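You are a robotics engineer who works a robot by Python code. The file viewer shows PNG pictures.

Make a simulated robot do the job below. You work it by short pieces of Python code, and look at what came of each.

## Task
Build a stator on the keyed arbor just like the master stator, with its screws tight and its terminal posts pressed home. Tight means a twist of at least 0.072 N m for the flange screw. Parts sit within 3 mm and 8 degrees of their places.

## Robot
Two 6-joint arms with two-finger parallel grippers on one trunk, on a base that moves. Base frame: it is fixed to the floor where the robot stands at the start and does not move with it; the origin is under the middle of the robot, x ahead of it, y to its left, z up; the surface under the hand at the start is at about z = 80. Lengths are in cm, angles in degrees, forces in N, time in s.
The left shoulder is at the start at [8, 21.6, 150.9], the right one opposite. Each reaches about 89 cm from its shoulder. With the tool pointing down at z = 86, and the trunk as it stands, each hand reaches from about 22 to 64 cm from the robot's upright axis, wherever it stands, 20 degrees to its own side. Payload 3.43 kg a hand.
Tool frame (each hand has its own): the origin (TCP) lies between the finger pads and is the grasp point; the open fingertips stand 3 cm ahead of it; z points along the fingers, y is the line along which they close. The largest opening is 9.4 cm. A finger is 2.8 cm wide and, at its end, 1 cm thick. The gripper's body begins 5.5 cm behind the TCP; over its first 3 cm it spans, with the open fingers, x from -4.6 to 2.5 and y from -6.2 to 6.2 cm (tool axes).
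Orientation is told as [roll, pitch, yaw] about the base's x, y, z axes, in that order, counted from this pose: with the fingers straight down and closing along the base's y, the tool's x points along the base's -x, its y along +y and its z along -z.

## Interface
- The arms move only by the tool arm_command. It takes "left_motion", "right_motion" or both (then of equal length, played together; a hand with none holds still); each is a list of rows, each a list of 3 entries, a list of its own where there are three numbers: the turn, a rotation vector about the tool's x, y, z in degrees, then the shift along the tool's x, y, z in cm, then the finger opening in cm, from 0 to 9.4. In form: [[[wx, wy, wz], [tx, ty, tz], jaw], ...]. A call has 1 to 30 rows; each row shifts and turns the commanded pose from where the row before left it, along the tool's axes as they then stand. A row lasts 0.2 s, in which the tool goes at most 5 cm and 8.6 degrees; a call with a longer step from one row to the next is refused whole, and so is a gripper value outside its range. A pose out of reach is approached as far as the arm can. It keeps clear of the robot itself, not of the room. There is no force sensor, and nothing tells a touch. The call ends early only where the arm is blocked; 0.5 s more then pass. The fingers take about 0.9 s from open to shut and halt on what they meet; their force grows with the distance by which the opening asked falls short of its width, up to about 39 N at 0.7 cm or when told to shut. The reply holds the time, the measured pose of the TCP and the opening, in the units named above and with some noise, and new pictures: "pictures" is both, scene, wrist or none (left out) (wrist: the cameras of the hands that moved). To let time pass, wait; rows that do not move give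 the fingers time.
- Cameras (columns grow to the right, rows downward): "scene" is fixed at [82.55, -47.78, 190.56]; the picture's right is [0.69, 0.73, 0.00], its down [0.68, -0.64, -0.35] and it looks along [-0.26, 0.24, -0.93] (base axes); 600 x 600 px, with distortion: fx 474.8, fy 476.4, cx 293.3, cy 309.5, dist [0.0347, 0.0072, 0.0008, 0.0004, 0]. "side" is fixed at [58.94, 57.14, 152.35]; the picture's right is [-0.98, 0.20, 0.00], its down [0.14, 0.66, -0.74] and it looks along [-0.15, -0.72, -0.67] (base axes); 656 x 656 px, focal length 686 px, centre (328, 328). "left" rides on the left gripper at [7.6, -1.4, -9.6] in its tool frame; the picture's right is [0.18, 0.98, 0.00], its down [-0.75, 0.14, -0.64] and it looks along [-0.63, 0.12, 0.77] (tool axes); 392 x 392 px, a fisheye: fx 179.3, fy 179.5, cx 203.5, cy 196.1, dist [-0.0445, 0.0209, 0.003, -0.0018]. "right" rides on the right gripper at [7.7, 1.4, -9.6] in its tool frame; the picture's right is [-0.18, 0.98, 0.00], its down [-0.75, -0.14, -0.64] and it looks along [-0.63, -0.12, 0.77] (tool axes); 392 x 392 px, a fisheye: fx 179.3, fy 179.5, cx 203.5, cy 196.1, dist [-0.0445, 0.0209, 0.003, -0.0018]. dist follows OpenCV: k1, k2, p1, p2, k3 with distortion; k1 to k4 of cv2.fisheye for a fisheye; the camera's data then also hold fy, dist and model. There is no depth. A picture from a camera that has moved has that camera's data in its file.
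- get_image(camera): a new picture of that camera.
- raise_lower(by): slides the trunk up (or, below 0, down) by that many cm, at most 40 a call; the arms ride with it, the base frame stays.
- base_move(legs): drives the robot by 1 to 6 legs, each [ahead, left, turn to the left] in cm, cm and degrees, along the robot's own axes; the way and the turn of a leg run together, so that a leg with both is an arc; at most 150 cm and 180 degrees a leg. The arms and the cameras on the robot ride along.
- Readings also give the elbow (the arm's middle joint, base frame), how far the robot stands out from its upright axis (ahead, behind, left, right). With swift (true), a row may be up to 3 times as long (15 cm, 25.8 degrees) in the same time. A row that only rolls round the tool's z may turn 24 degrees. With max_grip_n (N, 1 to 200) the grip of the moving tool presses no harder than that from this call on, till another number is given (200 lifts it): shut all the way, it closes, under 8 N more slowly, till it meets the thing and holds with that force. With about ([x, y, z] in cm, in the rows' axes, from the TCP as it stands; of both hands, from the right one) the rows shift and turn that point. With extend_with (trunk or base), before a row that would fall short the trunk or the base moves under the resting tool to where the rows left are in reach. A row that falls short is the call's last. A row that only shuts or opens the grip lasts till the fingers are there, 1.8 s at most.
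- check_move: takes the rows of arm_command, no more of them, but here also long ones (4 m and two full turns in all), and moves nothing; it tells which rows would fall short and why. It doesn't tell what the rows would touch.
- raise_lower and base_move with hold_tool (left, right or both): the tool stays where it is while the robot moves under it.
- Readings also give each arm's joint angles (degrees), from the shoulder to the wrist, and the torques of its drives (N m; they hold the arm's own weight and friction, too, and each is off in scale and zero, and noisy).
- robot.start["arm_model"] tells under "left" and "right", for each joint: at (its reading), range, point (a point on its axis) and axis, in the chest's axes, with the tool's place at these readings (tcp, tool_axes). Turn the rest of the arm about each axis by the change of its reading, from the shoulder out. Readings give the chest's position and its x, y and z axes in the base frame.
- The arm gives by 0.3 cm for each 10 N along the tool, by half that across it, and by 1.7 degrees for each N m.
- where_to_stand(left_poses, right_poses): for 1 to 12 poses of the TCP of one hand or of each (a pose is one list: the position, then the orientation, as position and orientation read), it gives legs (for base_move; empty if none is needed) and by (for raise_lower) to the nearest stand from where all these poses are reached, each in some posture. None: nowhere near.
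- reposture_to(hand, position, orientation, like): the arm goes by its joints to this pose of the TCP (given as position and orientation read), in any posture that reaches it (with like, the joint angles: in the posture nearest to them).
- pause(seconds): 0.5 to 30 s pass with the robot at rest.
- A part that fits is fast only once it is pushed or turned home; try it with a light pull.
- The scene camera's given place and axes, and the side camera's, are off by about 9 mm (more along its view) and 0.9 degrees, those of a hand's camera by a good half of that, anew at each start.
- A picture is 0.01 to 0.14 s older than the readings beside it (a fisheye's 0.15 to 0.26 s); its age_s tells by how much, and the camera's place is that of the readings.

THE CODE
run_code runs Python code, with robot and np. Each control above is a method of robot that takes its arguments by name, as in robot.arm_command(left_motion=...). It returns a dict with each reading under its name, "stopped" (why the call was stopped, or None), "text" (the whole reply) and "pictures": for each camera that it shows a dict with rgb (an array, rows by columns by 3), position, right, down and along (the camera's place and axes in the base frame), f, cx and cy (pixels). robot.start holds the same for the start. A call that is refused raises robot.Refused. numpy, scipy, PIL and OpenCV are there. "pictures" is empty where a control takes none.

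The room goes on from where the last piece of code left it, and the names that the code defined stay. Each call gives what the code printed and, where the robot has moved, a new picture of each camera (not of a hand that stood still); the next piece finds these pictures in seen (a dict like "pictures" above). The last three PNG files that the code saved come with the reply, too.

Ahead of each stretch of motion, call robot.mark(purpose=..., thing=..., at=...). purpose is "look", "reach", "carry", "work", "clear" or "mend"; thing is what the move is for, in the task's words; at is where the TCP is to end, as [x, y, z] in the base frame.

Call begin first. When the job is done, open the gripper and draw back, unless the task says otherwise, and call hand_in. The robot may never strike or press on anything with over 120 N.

Request:
begin()

```text
The code runs in /workdir/runs/start0.
time: 0.0
left_position: [51.3, 9.82, 106.09]
left_orientation: [0.0, 0.0, 0.0]
left_width: 9.4
left_joint angles: [-15.1, 17.3, 0.0, 96.2, 0.0, -113.5, 15.1]
left_joint torques: [0.22, 12.88, 0.75, 7.67, -0.09, 0.09, 0.04]
left_elbow: [21.93, 17.68, 117.28]
right_position: [47.05, -41.06, 104.1]
right_orientation: [0.1, 0.0, 0.0]
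right_width: 9.4
right_joint angles: [26.7, 14.3, 0.0, 96.7, 0.0, -111.0, -26.7]
right_joint torques: [-0.18, 14.37, -0.11, 6.65, -0.33, 0.02, 0.24]
right_elbow: [19.3, -27.07, 116.69]
trunk travel left (down, up): [-84.0, 0.0]
robot x, y, heading: [0.05, 0.2, -0.1]
stands out: [56.2, 33.2, 30.4, 47.3]
chest position: [-0.02, -0.09, 150.79]
chest axes: [[1.0, 0.0, -0.0002], [0.0, 1.0, 0.0001], [0.0002, -0.0001, 1.0]]
at 0 s; pictures: scene, right, left, side
```

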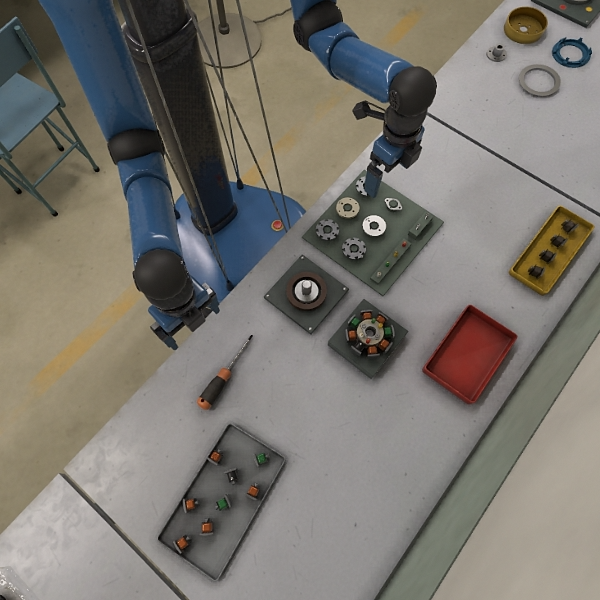

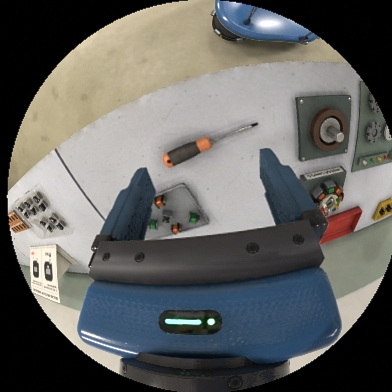

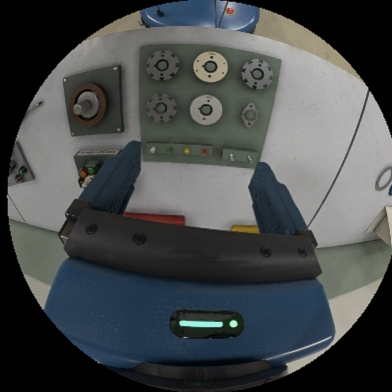

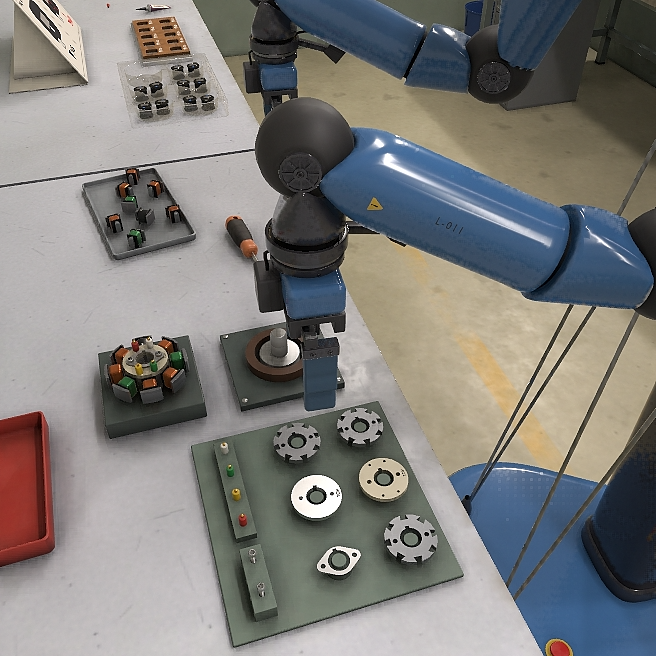

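```python
from PIL import Image
import cv2, os
print(robot.start.keys())
P=robot.start['pictures']
for k,v in P.items():
    print(k,{a:(b if a!='rgb' else b.shape) for a,b in v.items()})
print(robot.start['arm_model'])
def crop(img,x0,y0,x1,y1,s,name):
    im=Image.fromarray(img[y0:y1,x0:x1]).resize((int((x1-x0)*s),int((y1-y0)*s)),Image.BICUBIC); im.save(name)
crop(P['side']['rgb'],80,310,230,450,7,'a.png')
crop(P['side']['rgb'],180,390,480,656,3.6,'b.png')
crop(P['scene']['rgb'],255,160,455,390,4.5,'c.png')
```

```text
dict_keys(['stopped', 'text', 'time', 'left_position', 'left_orientation', 'left_width', 'left_joint angles', 'left_joint torques', 'left_elbow', 'right_position', 'right_orientation', 'right_width', 'right_joint angles', 'right_joint torques', 'right_elbow', 'trunk travel left (down, up)', 'robot x, y, heading', 'stands out', 'chest position', 'chest axes', 'pictures', 'arm_model'])
scene {'position': array([ 82.55, -47.78, 190.56]), 'right': array([0.6856, 0.728 , 0.    ]), 'down': array([ 0.6806, -0.641 , -0.3549]), 'along': array([-0.2583,  0.2433, -0.9349]), 'f': 474.8, 'cx': 293.3, 'cy': 309.5, 'fy': 476.4, 'dist': array([0.0347, 0.0072, 0.0008, 0.0004, 0.    ]), 'model': 'radial', 'age_s': 0.045, 'rgb': (600, 600, 3)}
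right {'position': array([ 39.41, -39.54, 113.62]), 'right': array([ 1.839e-01,  9.830e-01, -7.000e-04]), 'down': array([ 0.7554, -0.1409,  0.64  ]), 'along': array([ 0.629 , -0.1182, -0.7684]), 'f': 179.3, 'cx': 203.5, 'cy': 196.1, 'fy': 179.5, 'dist': array([-0.0445,  0.0209,  0.003 , -0.0018]), 'model': 'fisheye', 'age_s': 0.209, 'rgb': (392, 392, 3)}
left {'position': array([ 43.78,   8.37, 115.72]), 'right': array([-1.843e-01,  9.829e-01, -5.000e-04]), 'down': array([0.7522, 0.1414, 0.6437]), 'along': array([ 0.6327,  0.1182, -0.7653]), 'f': 179.3, 'cx': 203.5, 'cy': 196.1, 'fy': 179.5, 'dist': array([-0.0445,  0.0209,  0.003 , -0.0018]), 'model': 'fisheye', 'age_s': 0.222, 'rgb': (392, 392, 3)}
side {'position': array([ 58.94,  57.14, 152.35]), 'right': array([-0.9794,  0.2021,  0.    ]), 'down': array([ 0.1363,  0.6604, -0.7385]), 'along': array([-0.1493, -0.7232, -0.6743]), 'f': 686.3, 'cx': 328.0, 'cy': 328.0, 'age_s': 0.032, 'rgb': (656, 656, 3)}
{'left': {'at': [-15.12, 17.29, 0.0, 96.22, 0.0, -113.51, 15.12], 'range': [[-107.0, 107.0], [-66.0, 124.0], [0.0, 0.0], [2.0, 147.0], [-164.0, 164.0], [-115.0, 115.0], [-172.0, 172.0]], 'point': [[7.96, 21.57, 10.21], [7.97, 21.57, 0.02], [11.09, 20.73, -10.36], [21.78, 17.84, -33.48], [32.2, 15.02, -32.82], [51.32, 9.86, -24.2], [51.32, 9.86, -31.2]], 'axis': [[-0.0002, 0.0001, 1.0], [-0.2608, -0.9654, 0.0], [0.0, 0.0, 0.0], [-0.2608, -0.9654, 0.0], [-0.8852, 0.2392, -0.3991], [-0.2608, -0.9654, 0.0], [-0.0002, 0.0, 1.0]], 'slides': [False, False, False, False, False, False, False], 'tcp': [51.32, 9.86, -44.7], 'tool_axes': [[-1.0, 0.0, -0.0002], [0.0, 1.0, 0.0], [0.0002, 0.0, -1.0]]}, 'right': {'at': [26.67, 14.32, 0.0, 96.7, 0.0, -111.02, -26.67], 'range': [[-107.0, 107.0], [-66.0, 124.0], [0.0, 0.0], [2.0, 147.0],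 [-164.0, 164.0], [-115.0, 115.0], [-172.0, 172.0]], 'point': [[7.96, -21.55, 10.21], [7.97, -21.55, 0.02], [10.37, -22.76, -10.51], [19.19, -27.19, -34.17], [28.85, -32.04, -33.98], [46.86, -41.09, -26.23], [46.87, -41.09, -33.23]], 'axis': [[0.0002, -0.0001, -1.0], [-0.4489, -0.8936, 0.0], [0.0, 0.0, 0.0], [-0.4489, -0.8936, 0.0], [0.834, -0.419, 0.359], [-0.4489, -0.8936, 0.0], [0.0003, -0.0002, -1.0]], 'slides': [False, False, False, False, False, False, False], 'tcp': [46.87, -41.09, -46.73], 'tool_axes': [[-1.0, 0.0001, -0.0003], [0.0001, 1.0, -0.0002], [0.0003, -0.0002, -1.0]]}}
at 0 s; pictures: a.png, b.png, c.png
```

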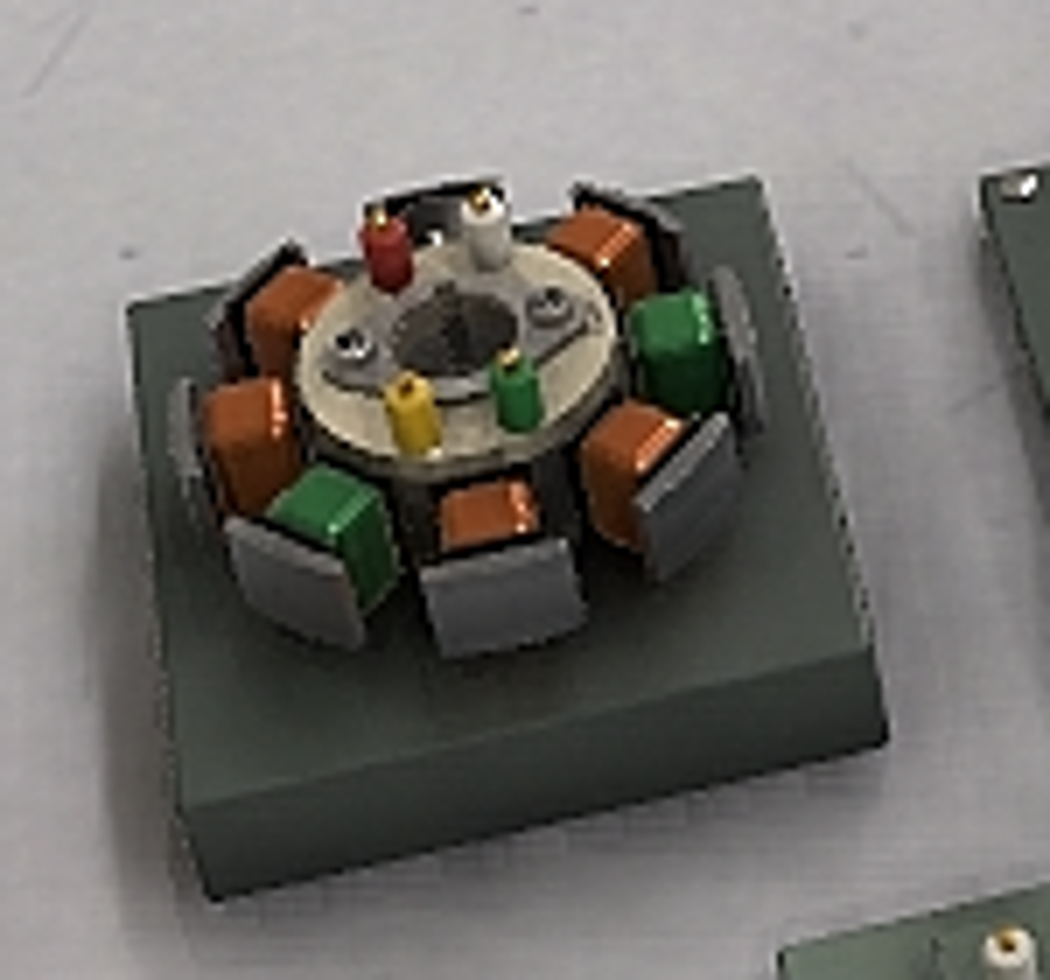

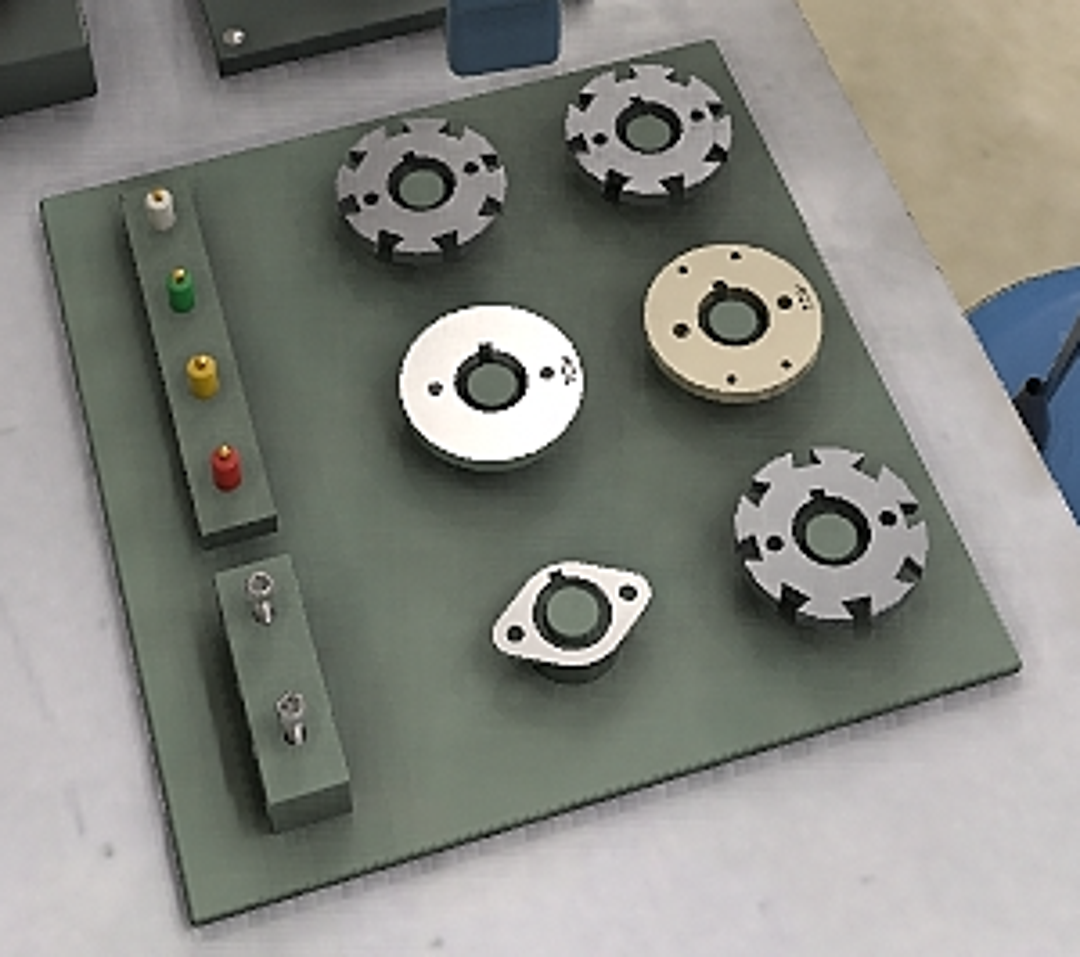

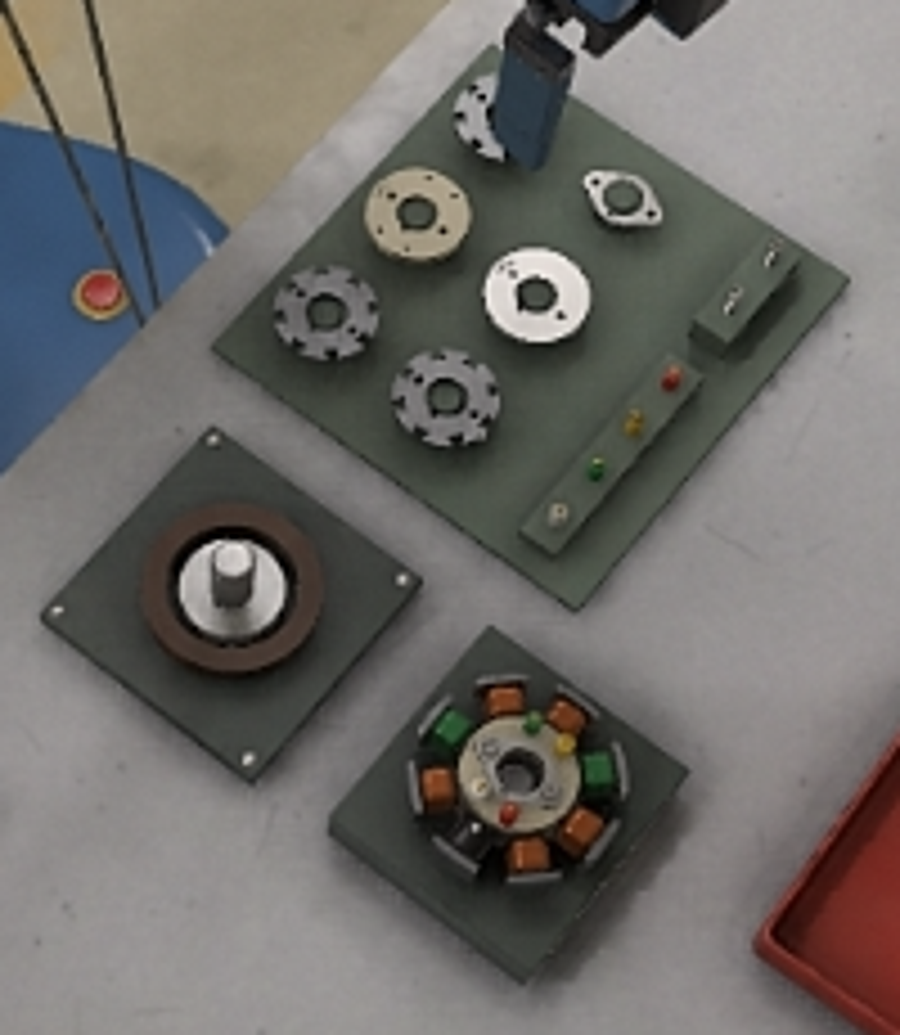

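```python
crop(P['side']['rgb'],205,300,355,420,7,'a.png')
crop(P['side']['rgb'],70,150,270,270,5,'b.png')
crop(P['scene']['rgb'],150,325,300,590,4,'c.png')
```

```text
at 0 s; pictures: a.png, b.png, c.png
```

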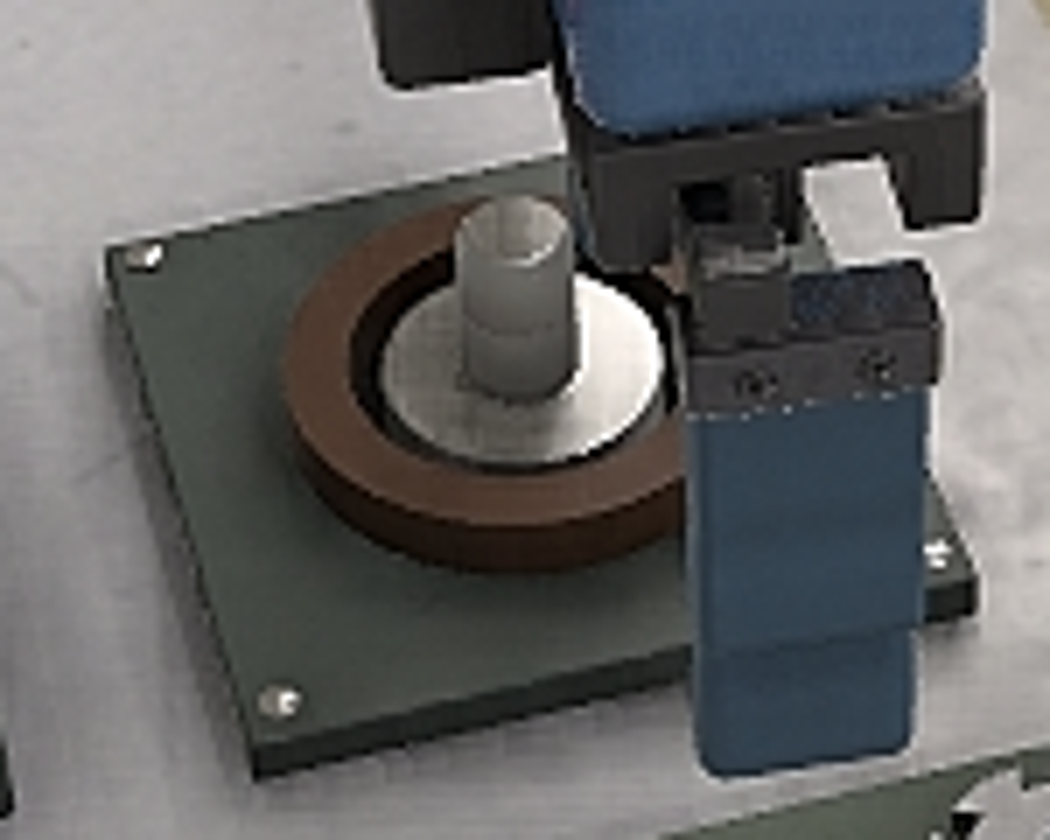

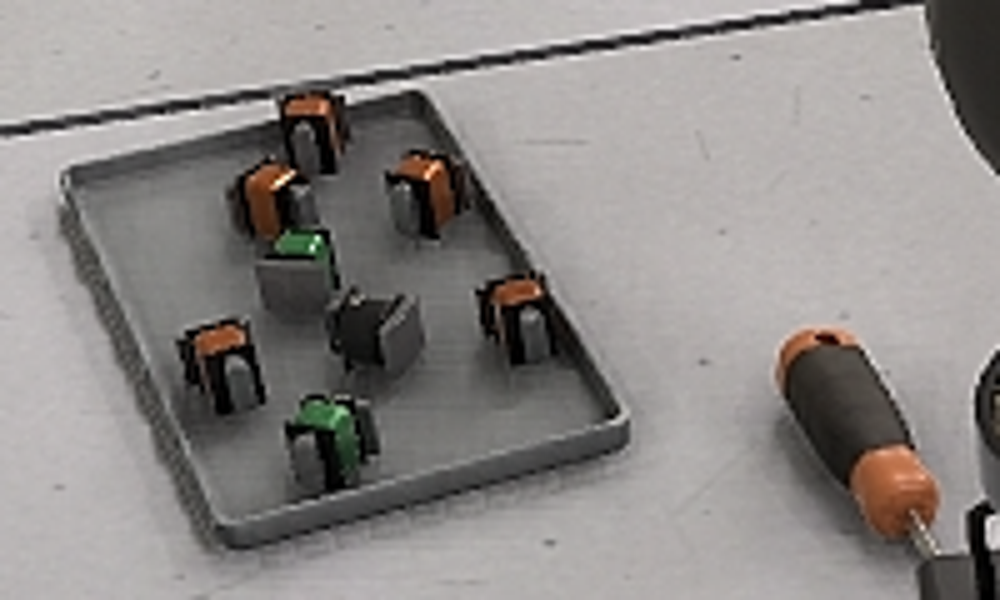

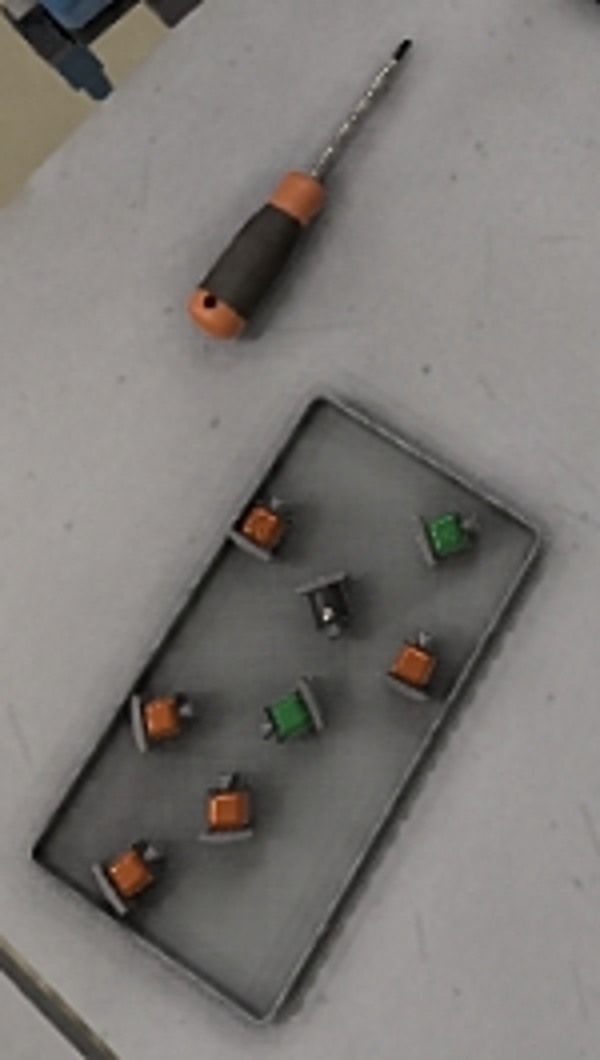

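```python
crop(P['left']['rgb'],50,30,300,210,4.2,'a.png')
crop(P['right']['rgb'],140,80,392,250,4.2,'b.png')
crop(P['right']['rgb'],0,170,100,320,6,'c.png')
```

```text
at 0 s; pictures: a.png, b.png, c.png
```

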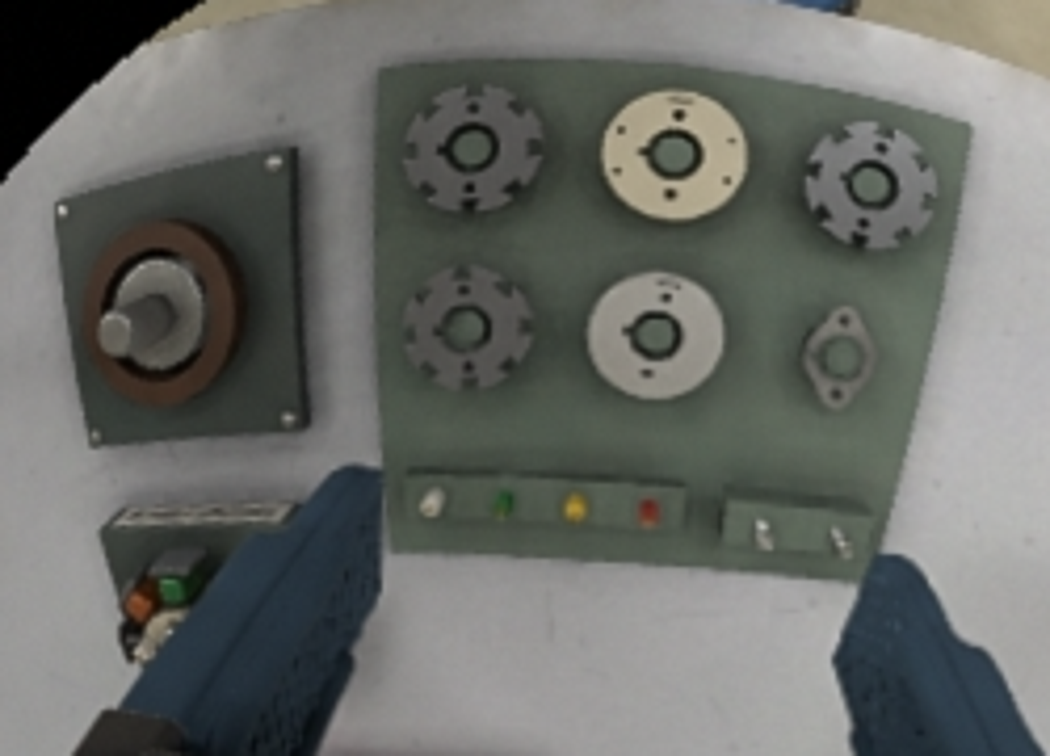

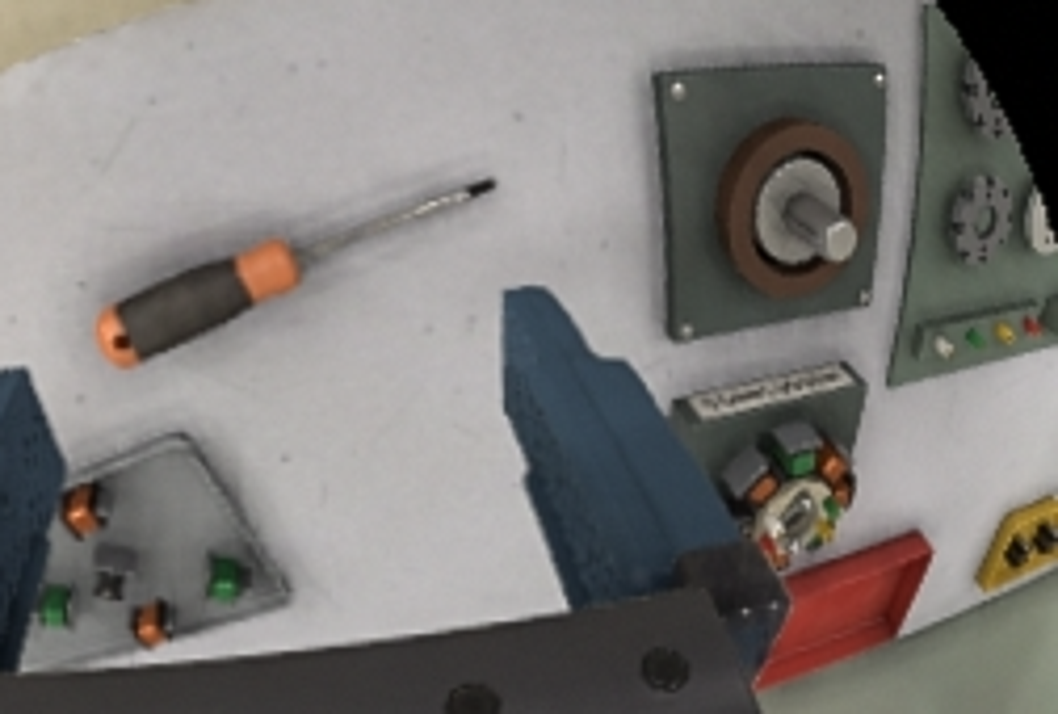

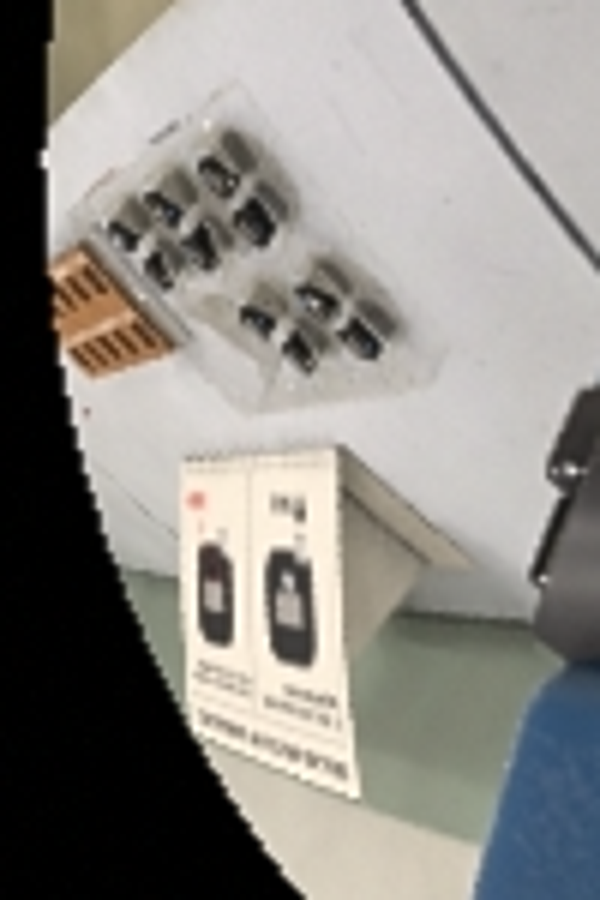

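```python
import time
t0=time.time()
r=robot.get_image(camera='side')
print(r['text']); print(r.keys(), time.time()-t0)
def grab(cam,n=6):
    L=[];R=[]
    for i in range(n):
        r=robot.get_image(camera=cam); L.append(r['pictures'][cam]); R.append(r)
    d=dict(L[-1]); d['stack']=np.array([l['rgb'] for l in L]); d['avg']=d['stack'].astype(np.float32).mean(0)
    for k in ['position','right','down','along']: d[k]=np.mean([l[k] for l in L],0)
    d['reads']=[{k:v for k,v in r.items() if k not in('pictures','text')} for r in R]
    d['cam']=cam
    return d
G0={c:grab(c,6) for c in ['side','scene','left','right']}
for c,d in G0.items():
    s=d['stack'].astype(float)
    print(c,s.std(0).mean(),np.percentile(s.std(0),99), s.mean((1,2,3)))
    print([ (r.get('left_position'),r.get('left_orientation')) for r in d['reads']][:6])
print(time.time()-t0)
```

```text
taken
dict_keys(['stopped', 'text', 'taken', 'pictures']) 1.3737249374389648
side 0.7043494149210365 1.2909944487358056 [124.41658843 124.41652956 124.41526079 124.41515854 124.41595714
 124.41567984]
[(None, None), (None, None), (None, None), (None, None), (None, None), (None, None)]
scene 0.6626742525626116 1.2133516482134197 [117.47725556 117.47587037 117.48259722 117.47758148 117.4803963
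 117.47875556]
[(None, None), (None, None), (None, None), (None, None), (None, None), (None, None)]
left 1.6306442813282453 3.685557397915997 [76.00507167 76.19594917 77.41437379 75.15412632 74.12165287 78.5891317 ]
[(None, None), (None, None), (None, None), (None, None), (None, None), (None, None)]
right 5.977478704058127 12.476644848141934 [ 88.0841533   90.77217609 105.06679725  95.76093078  96.90875764
  88.78075758]
[(None, None), (None, None), (None, None), (None, None), (None, None), (None, None)]
21.0674467086792
at 0 s; pictures: none, as the robot has not moved
```

```python
def show(img,x0,y0,x1,y1,s,name,gamma=1.0,grid=None,gain=1.0):
    a=np.clip(np.asarray(img,np.float32)*gain/255,0,1)**gamma
    M=np.array([[s,0,(-x0+0.5)*s-0.5],[0,s,(-y0+0.5)*s-0.5]],np.float32)
    o=cv2.warpAffine(a,M,(int((x1-x0)*s),int((y1-y0)*s)),flags=cv2.INTER_LANCZOS4)
    o=np.ascontiguousarray((np.clip(o,0,1)*255).astype(np.uint8))
    if grid:
        for x in range(int(np.ceil(x0/grid))*grid,int(x1),grid):
            X=int((x-x0+0.5)*s); cv2.line(o,(X,0),(X,8),(255,255,0),1); cv2.putText(o,str(x),(X-12,20),0,0.4,(255,255,0),1)
        for y in range(int(np.ceil(y0/grid))*grid,int(y1),grid):
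            Y=int((y-y0+0.5)*s); cv2.line(o,(0,Y),(8,Y),(255,255,0),1); cv2.putText(o,str(y),(10,Y+4),0,0.4,(255,255,0),1)
    if name: Image.fromarray(o).save(name)
    return o
show(G0['side']['avg'],100,325,195,412,11,'a.png',0.6,10)
show(G0['scene']['avg'],340,303,402,365,16,'b.png',0.7,10)
show(G0['right']['avg'],295,90,360,165,13,'c.png',0.7,10);
```

```text
at 0 s; pictures: a.png, b.png, c.png
```

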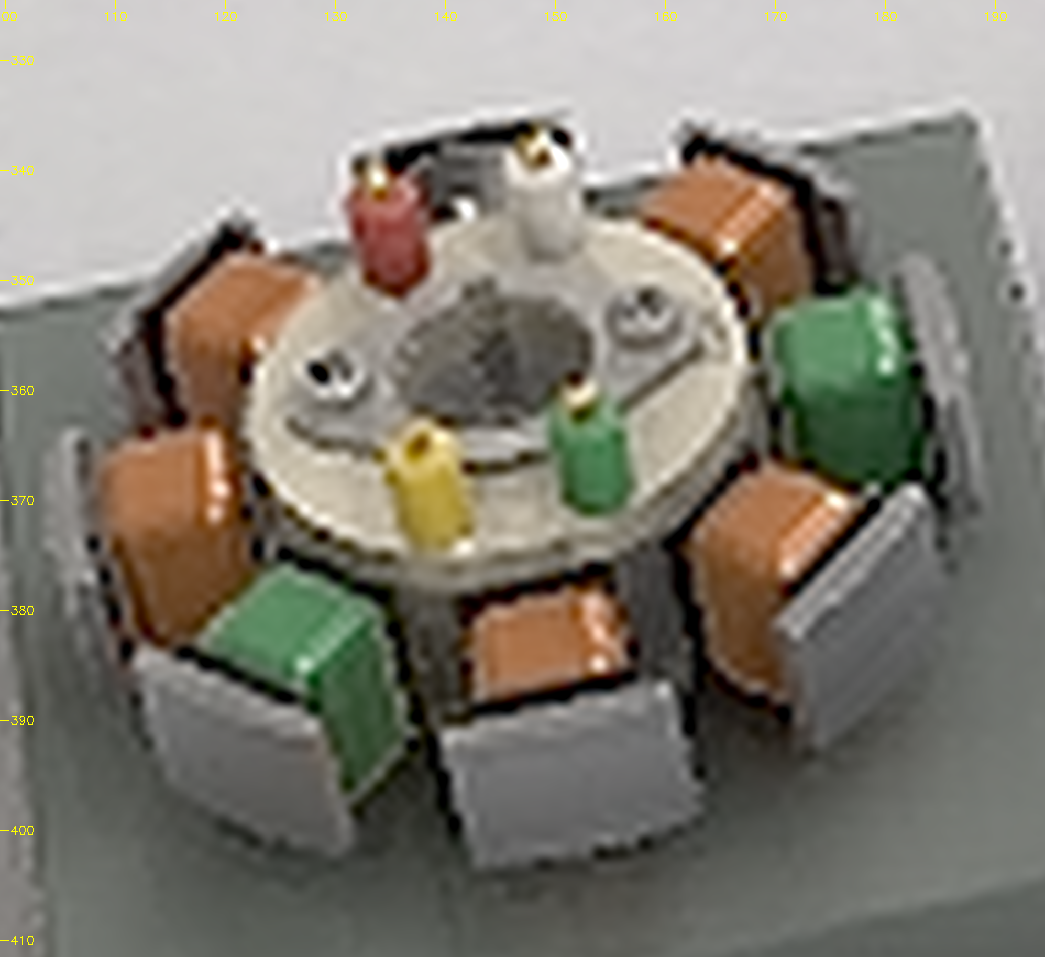

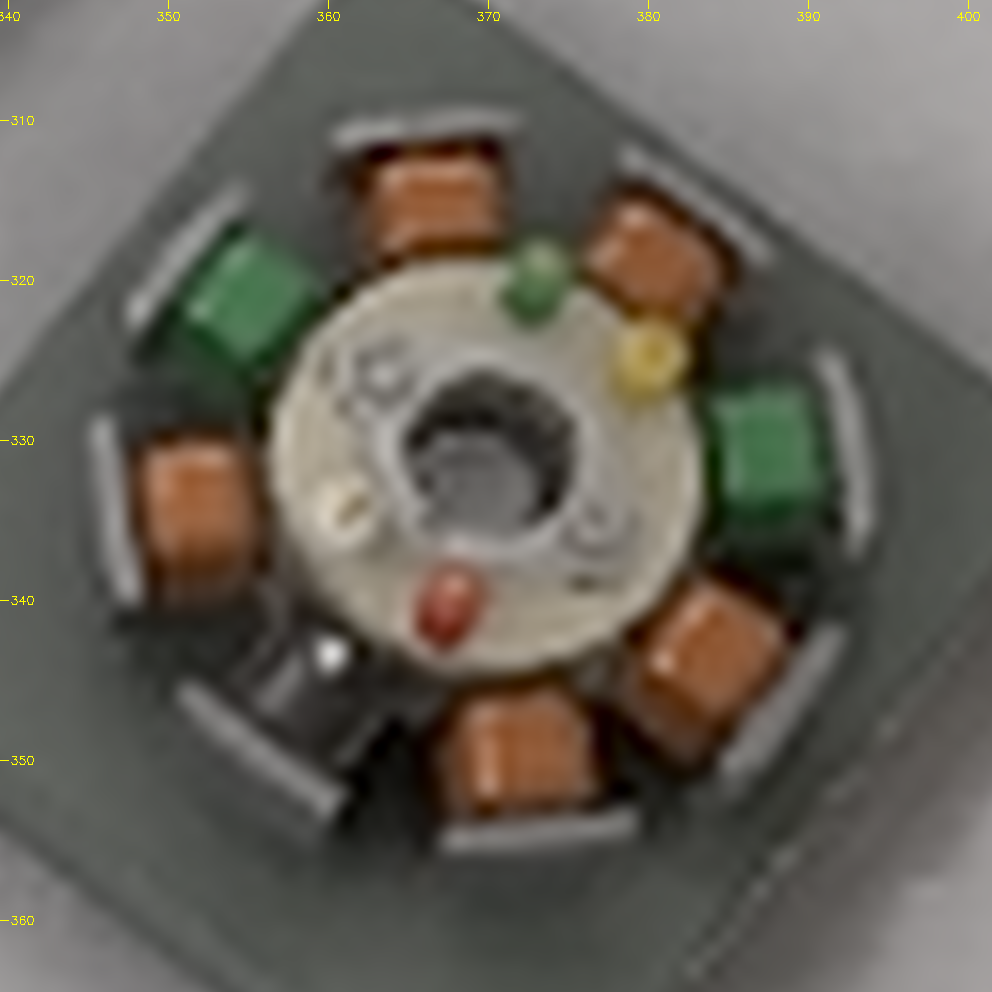

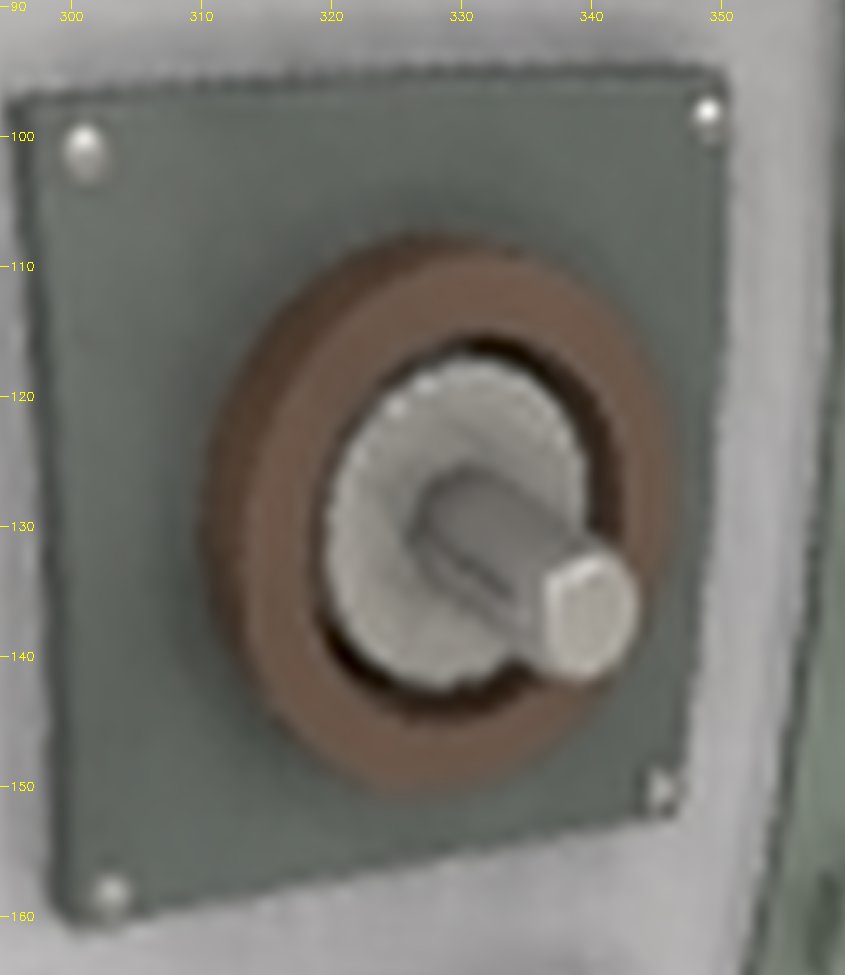

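```python
from scipy.spatial.transform import Rotation as Rot
from scipy.optimize import least_squares
np.set_printoptions(precision=3,suppress=True,linewidth=160)
class Cam:
    def __init__(s,d,pos=None,R=None):
        s.pos=np.array(d['position'],float) if pos is None else np.array(pos,float)
        if R is None:
            R=np.array([d['right'],d['down'],d['along']],float).T
            U,_,V=np.linalg.svd(R); R=U@V
        s.R=R
        s.fx=d['f']; s.fy=d.get('fy',d['f']); s.cx=d['cx']; s.cy=d['cy']; s.dist=d.get('dist'); s.model=d.get('model','pin'); s.d=d
        s.off=0.0
    def proj(s,X):
        X=np.asarray(X,float); q=(X-s.pos)@s.R
        x,y,z=q[...,0],q[...,1],q[...,2]
        if s.model=='fisheye':
            r=np.hypot(x,y)+1e-12; th=np.arctan2(r,z); k=s.dist
            td=th*(1+k[0]*th**2+k[1]*th**4+k[2]*th**6+k[3]*th**8)
            a,b=x/r*td,y/r*td
        else:
            a,b=x/z,y/z
            if s.model=='radial':
                k1,k2,p1,p2,k3=s.dist; r2=a*a+b*b; m=1+k1*r2+k2*r2**2+k3*r2**3
                a,b=a*m+2*p1*a*b+p2*(r2+2*a*a), b*m+p1*(r2+2*b*b)+2*p2*a*b
        return np.stack([s.fx*a+s.cx-s.off,s.fy*b+s.cy-s.off],-1)
    def ray(s,uv):
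        uv=np.asarray(uv,float); a=(uv[...,0]+s.off-s.cx)/s.fx; b=(uv[...,1]+s.off-s.cy)/s.fy
        if s.model=='fisheye':
            td=np.hypot(a,b)+1e-12; th=td.copy(); k=s.dist
            for i in range(12):
                f=th*(1+k[0]*th**2+k[1]*th**4+k[2]*th**6+k[3]*th**8)-td
                th=th-f/(1+3*k[0]*th**2+5*k[1]*th**4+7*k[2]*th**6+9*k[3]*th**8)
            q=np.stack([a/td*np.sin(th),b/td*np.sin(th),np.cos(th)],-1)
        else:
            x,y=a.copy(),b.copy()
            if s.model=='radial':
                k1,k2,p1,p2,k3=s.dist
                for i in range(12):
                    r2=x*x+y*y; m=1+k1*r2+k2*r2**2+k3*r2**3
                    x,y=(a-2*p1*x*y-p2*(r2+2*x*x))/m,(b-p1*(r2+2*y*y)-2*p2*x*y)/m
            q=np.stack([x,y,np.ones_like(x)],-1); q=q/np.linalg.norm(q,axis=-1,keepdims=True)
        return q@s.R.T
    def onz(s,uv,z):
        d=s.ray(uv); t=(z-s.pos[2])/d[...,2]; return s.pos+d*t[...,None]
    def moved(s,dp,dr):
        c=Cam(s.d,s.pos+s.R@np.asarray(dp),s.R@Rot.from_rotvec(np.radians(dr)).as_matrix()); c.off=s.off; return c
def tri(obs):
    A=np.zeros((3,3));b=np.zeros(3)
    for c,uv in obs:
        d=c.ray(np.array(uv,float)); M=np.eye(3)-np.outer(d,d); A+=M; b+=M@c.pos
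    X=np.linalg.solve(A,b)
    r=least_squares(lambda X:np.concatenate([c.proj(X)-uv for c,uv in obs]),X)
    return r.x,r.fun
C0={c:Cam(G0[c]) for c in G0}
for c in G0: print(c,C0[c].pos,P[c]['position'])
show(G0['side']['avg'],265,395,420,530,7,'a.png',1,10)
show(G0['left']['avg'],135,40,290,175,7,'b.png',0.8,10)
show(G0['scene']['avg'],295,165,450,300,7,'c.png',0.8,10);
```

```text
side [ 58.94  57.14 152.35] [ 58.94  57.14 152.35]
scene [ 82.55 -47.78 190.56] [ 82.55 -47.78 190.56]
left [ 43.78   8.37 115.72] [ 43.78   8.37 115.72]
right [ 39.41 -39.54 113.62] [ 39.41 -39.54 113.62]
at 0 s; pictures: a.png, b.png, c.png
```

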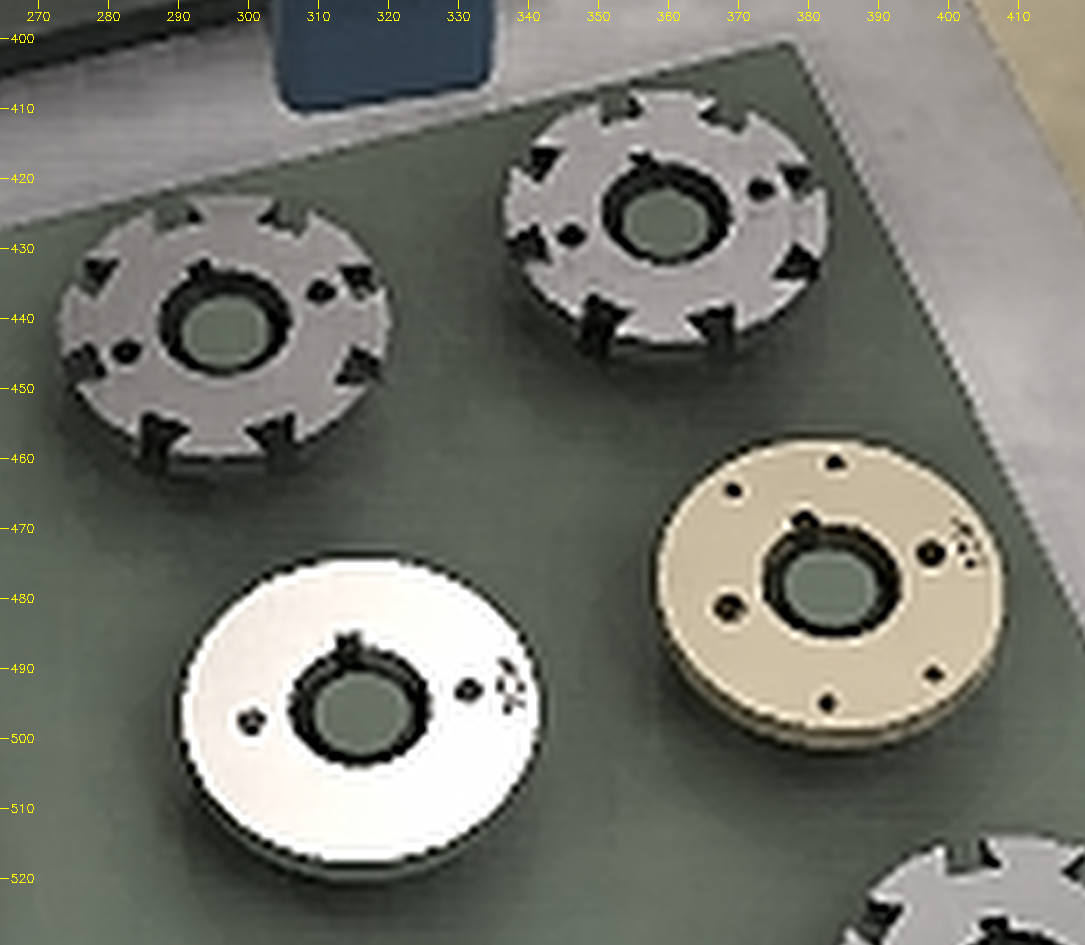

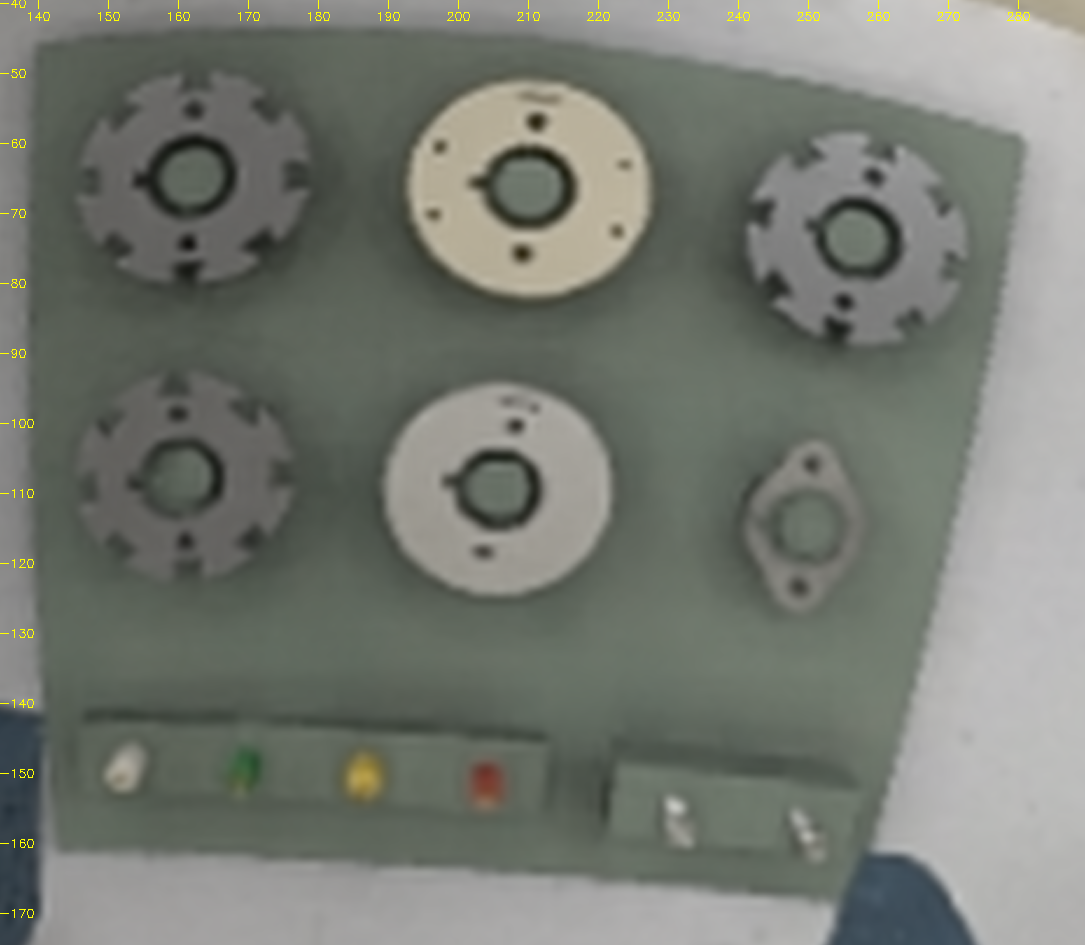

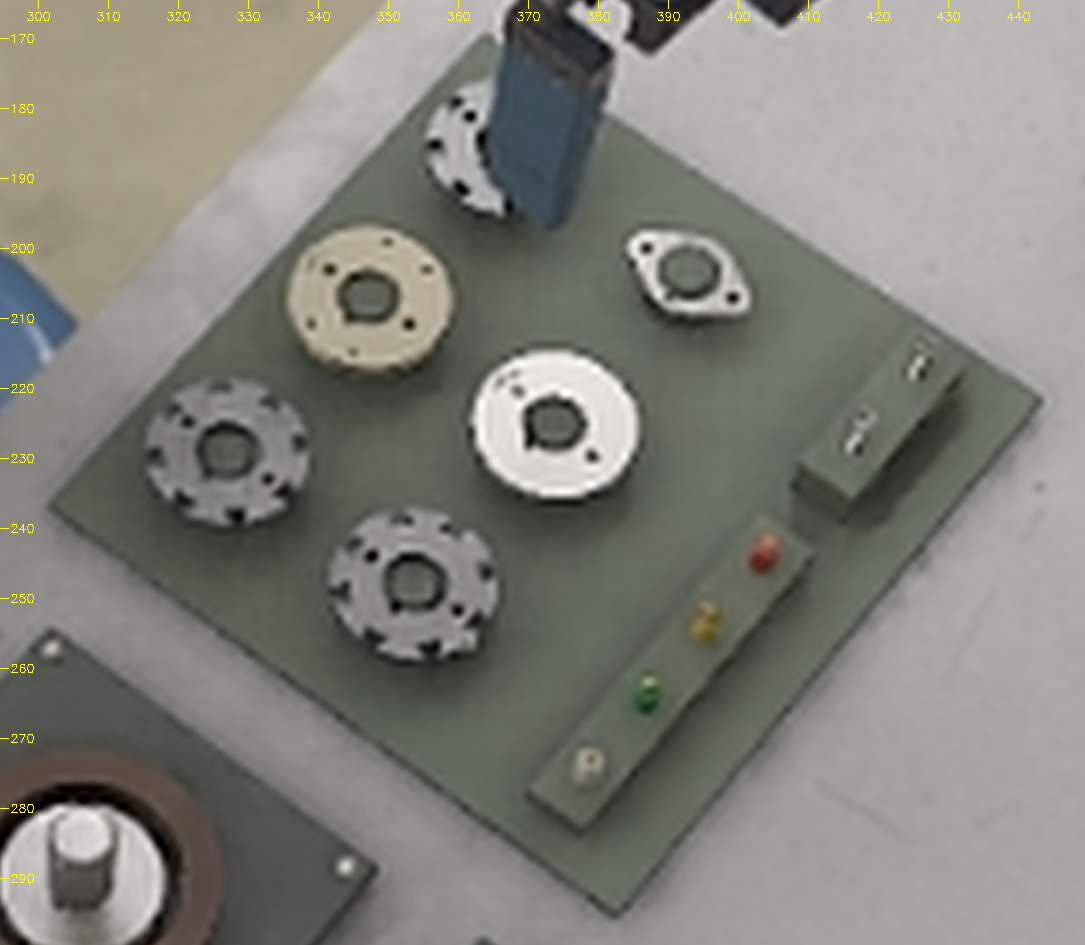

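```python
show(G0['side']['avg'],225,505,470,650,4.4,'a.png',1,10)
show(G0['left']['avg'],55,55,145,200,7,'b.png',0.8,10)
show(G0['scene']['avg'],255,245,415,385,6.5,'c.png',0.8,10);
```

```text
at 0 s; pictures: a.png, b.png, c.png
```

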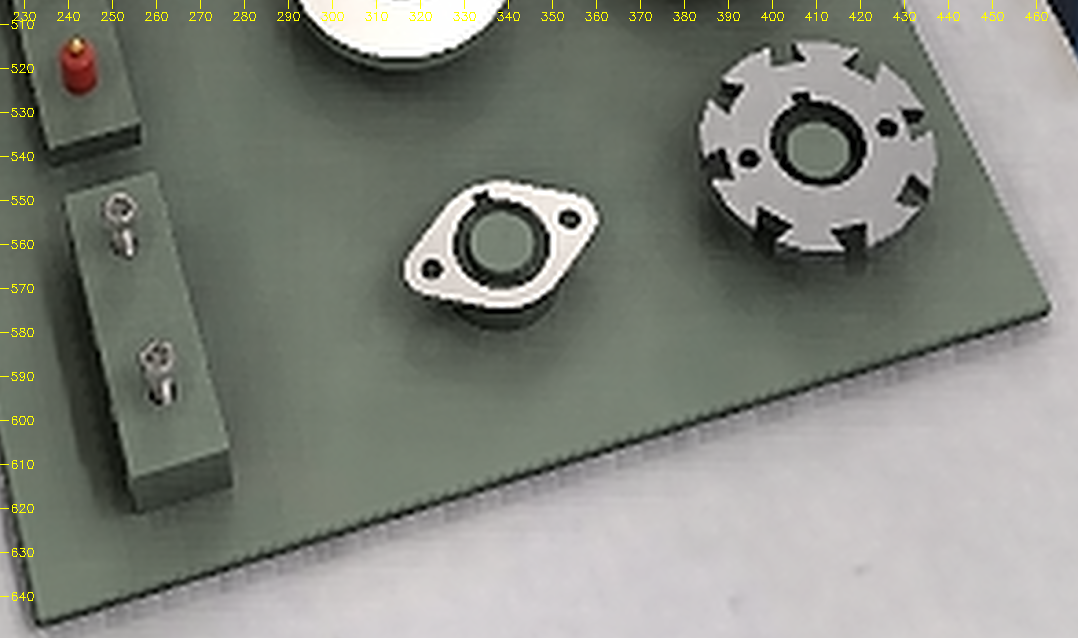

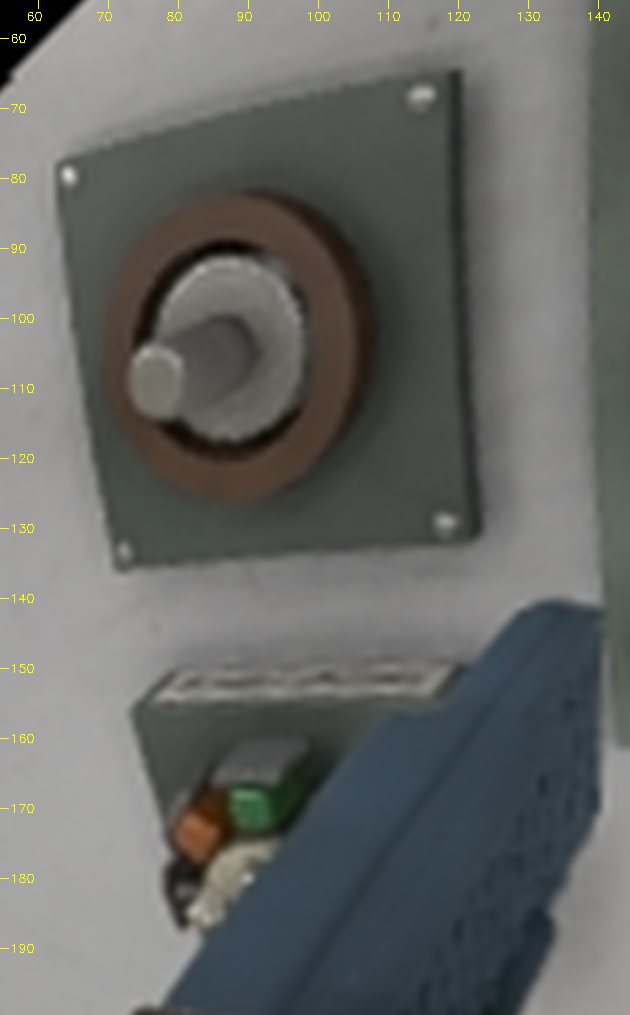

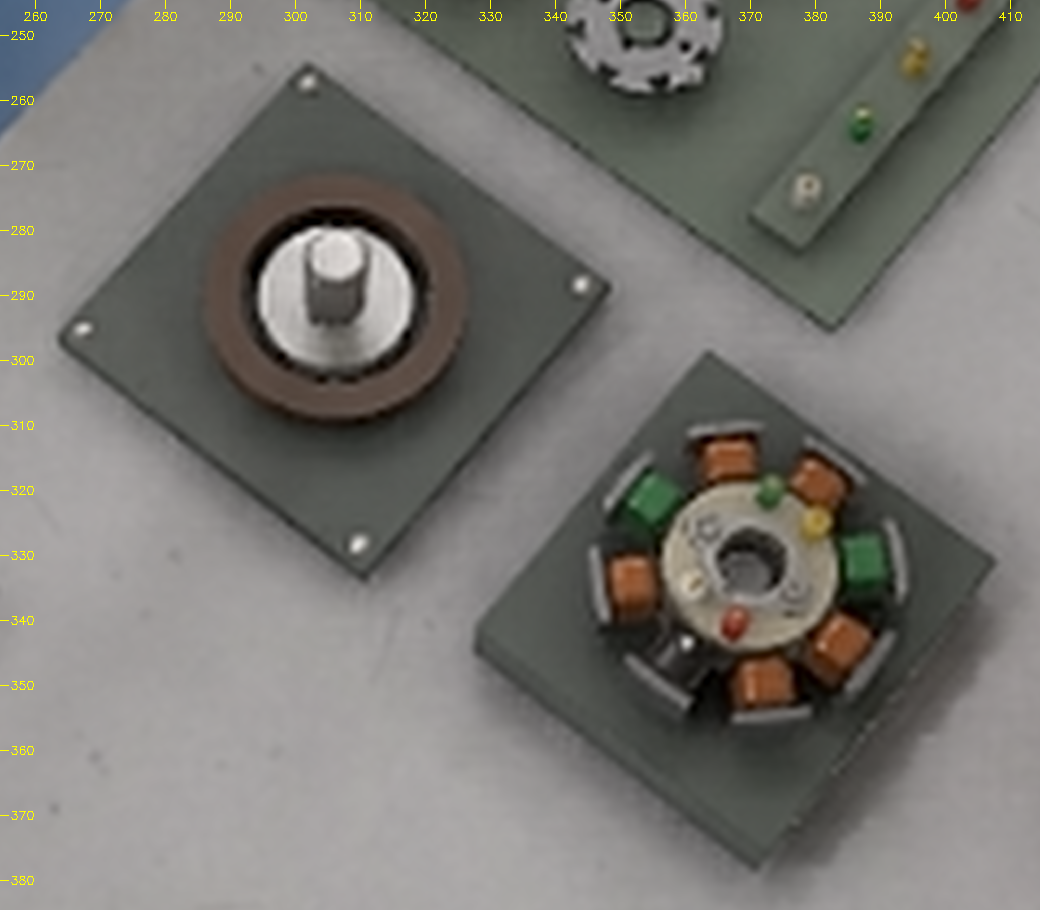

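```python
show(G0['left']['avg'],55,125,335,275,3.8,'a.png',0.55,10)
show(G0['right']['avg'],80,135,345,275,4,'b.png',0.55,10)
show(G0['right']['avg'],290,80,392,230,7,'c.png',0.8,10);
```

```text
at 0 s; pictures: a.png, b.png, c.png
```

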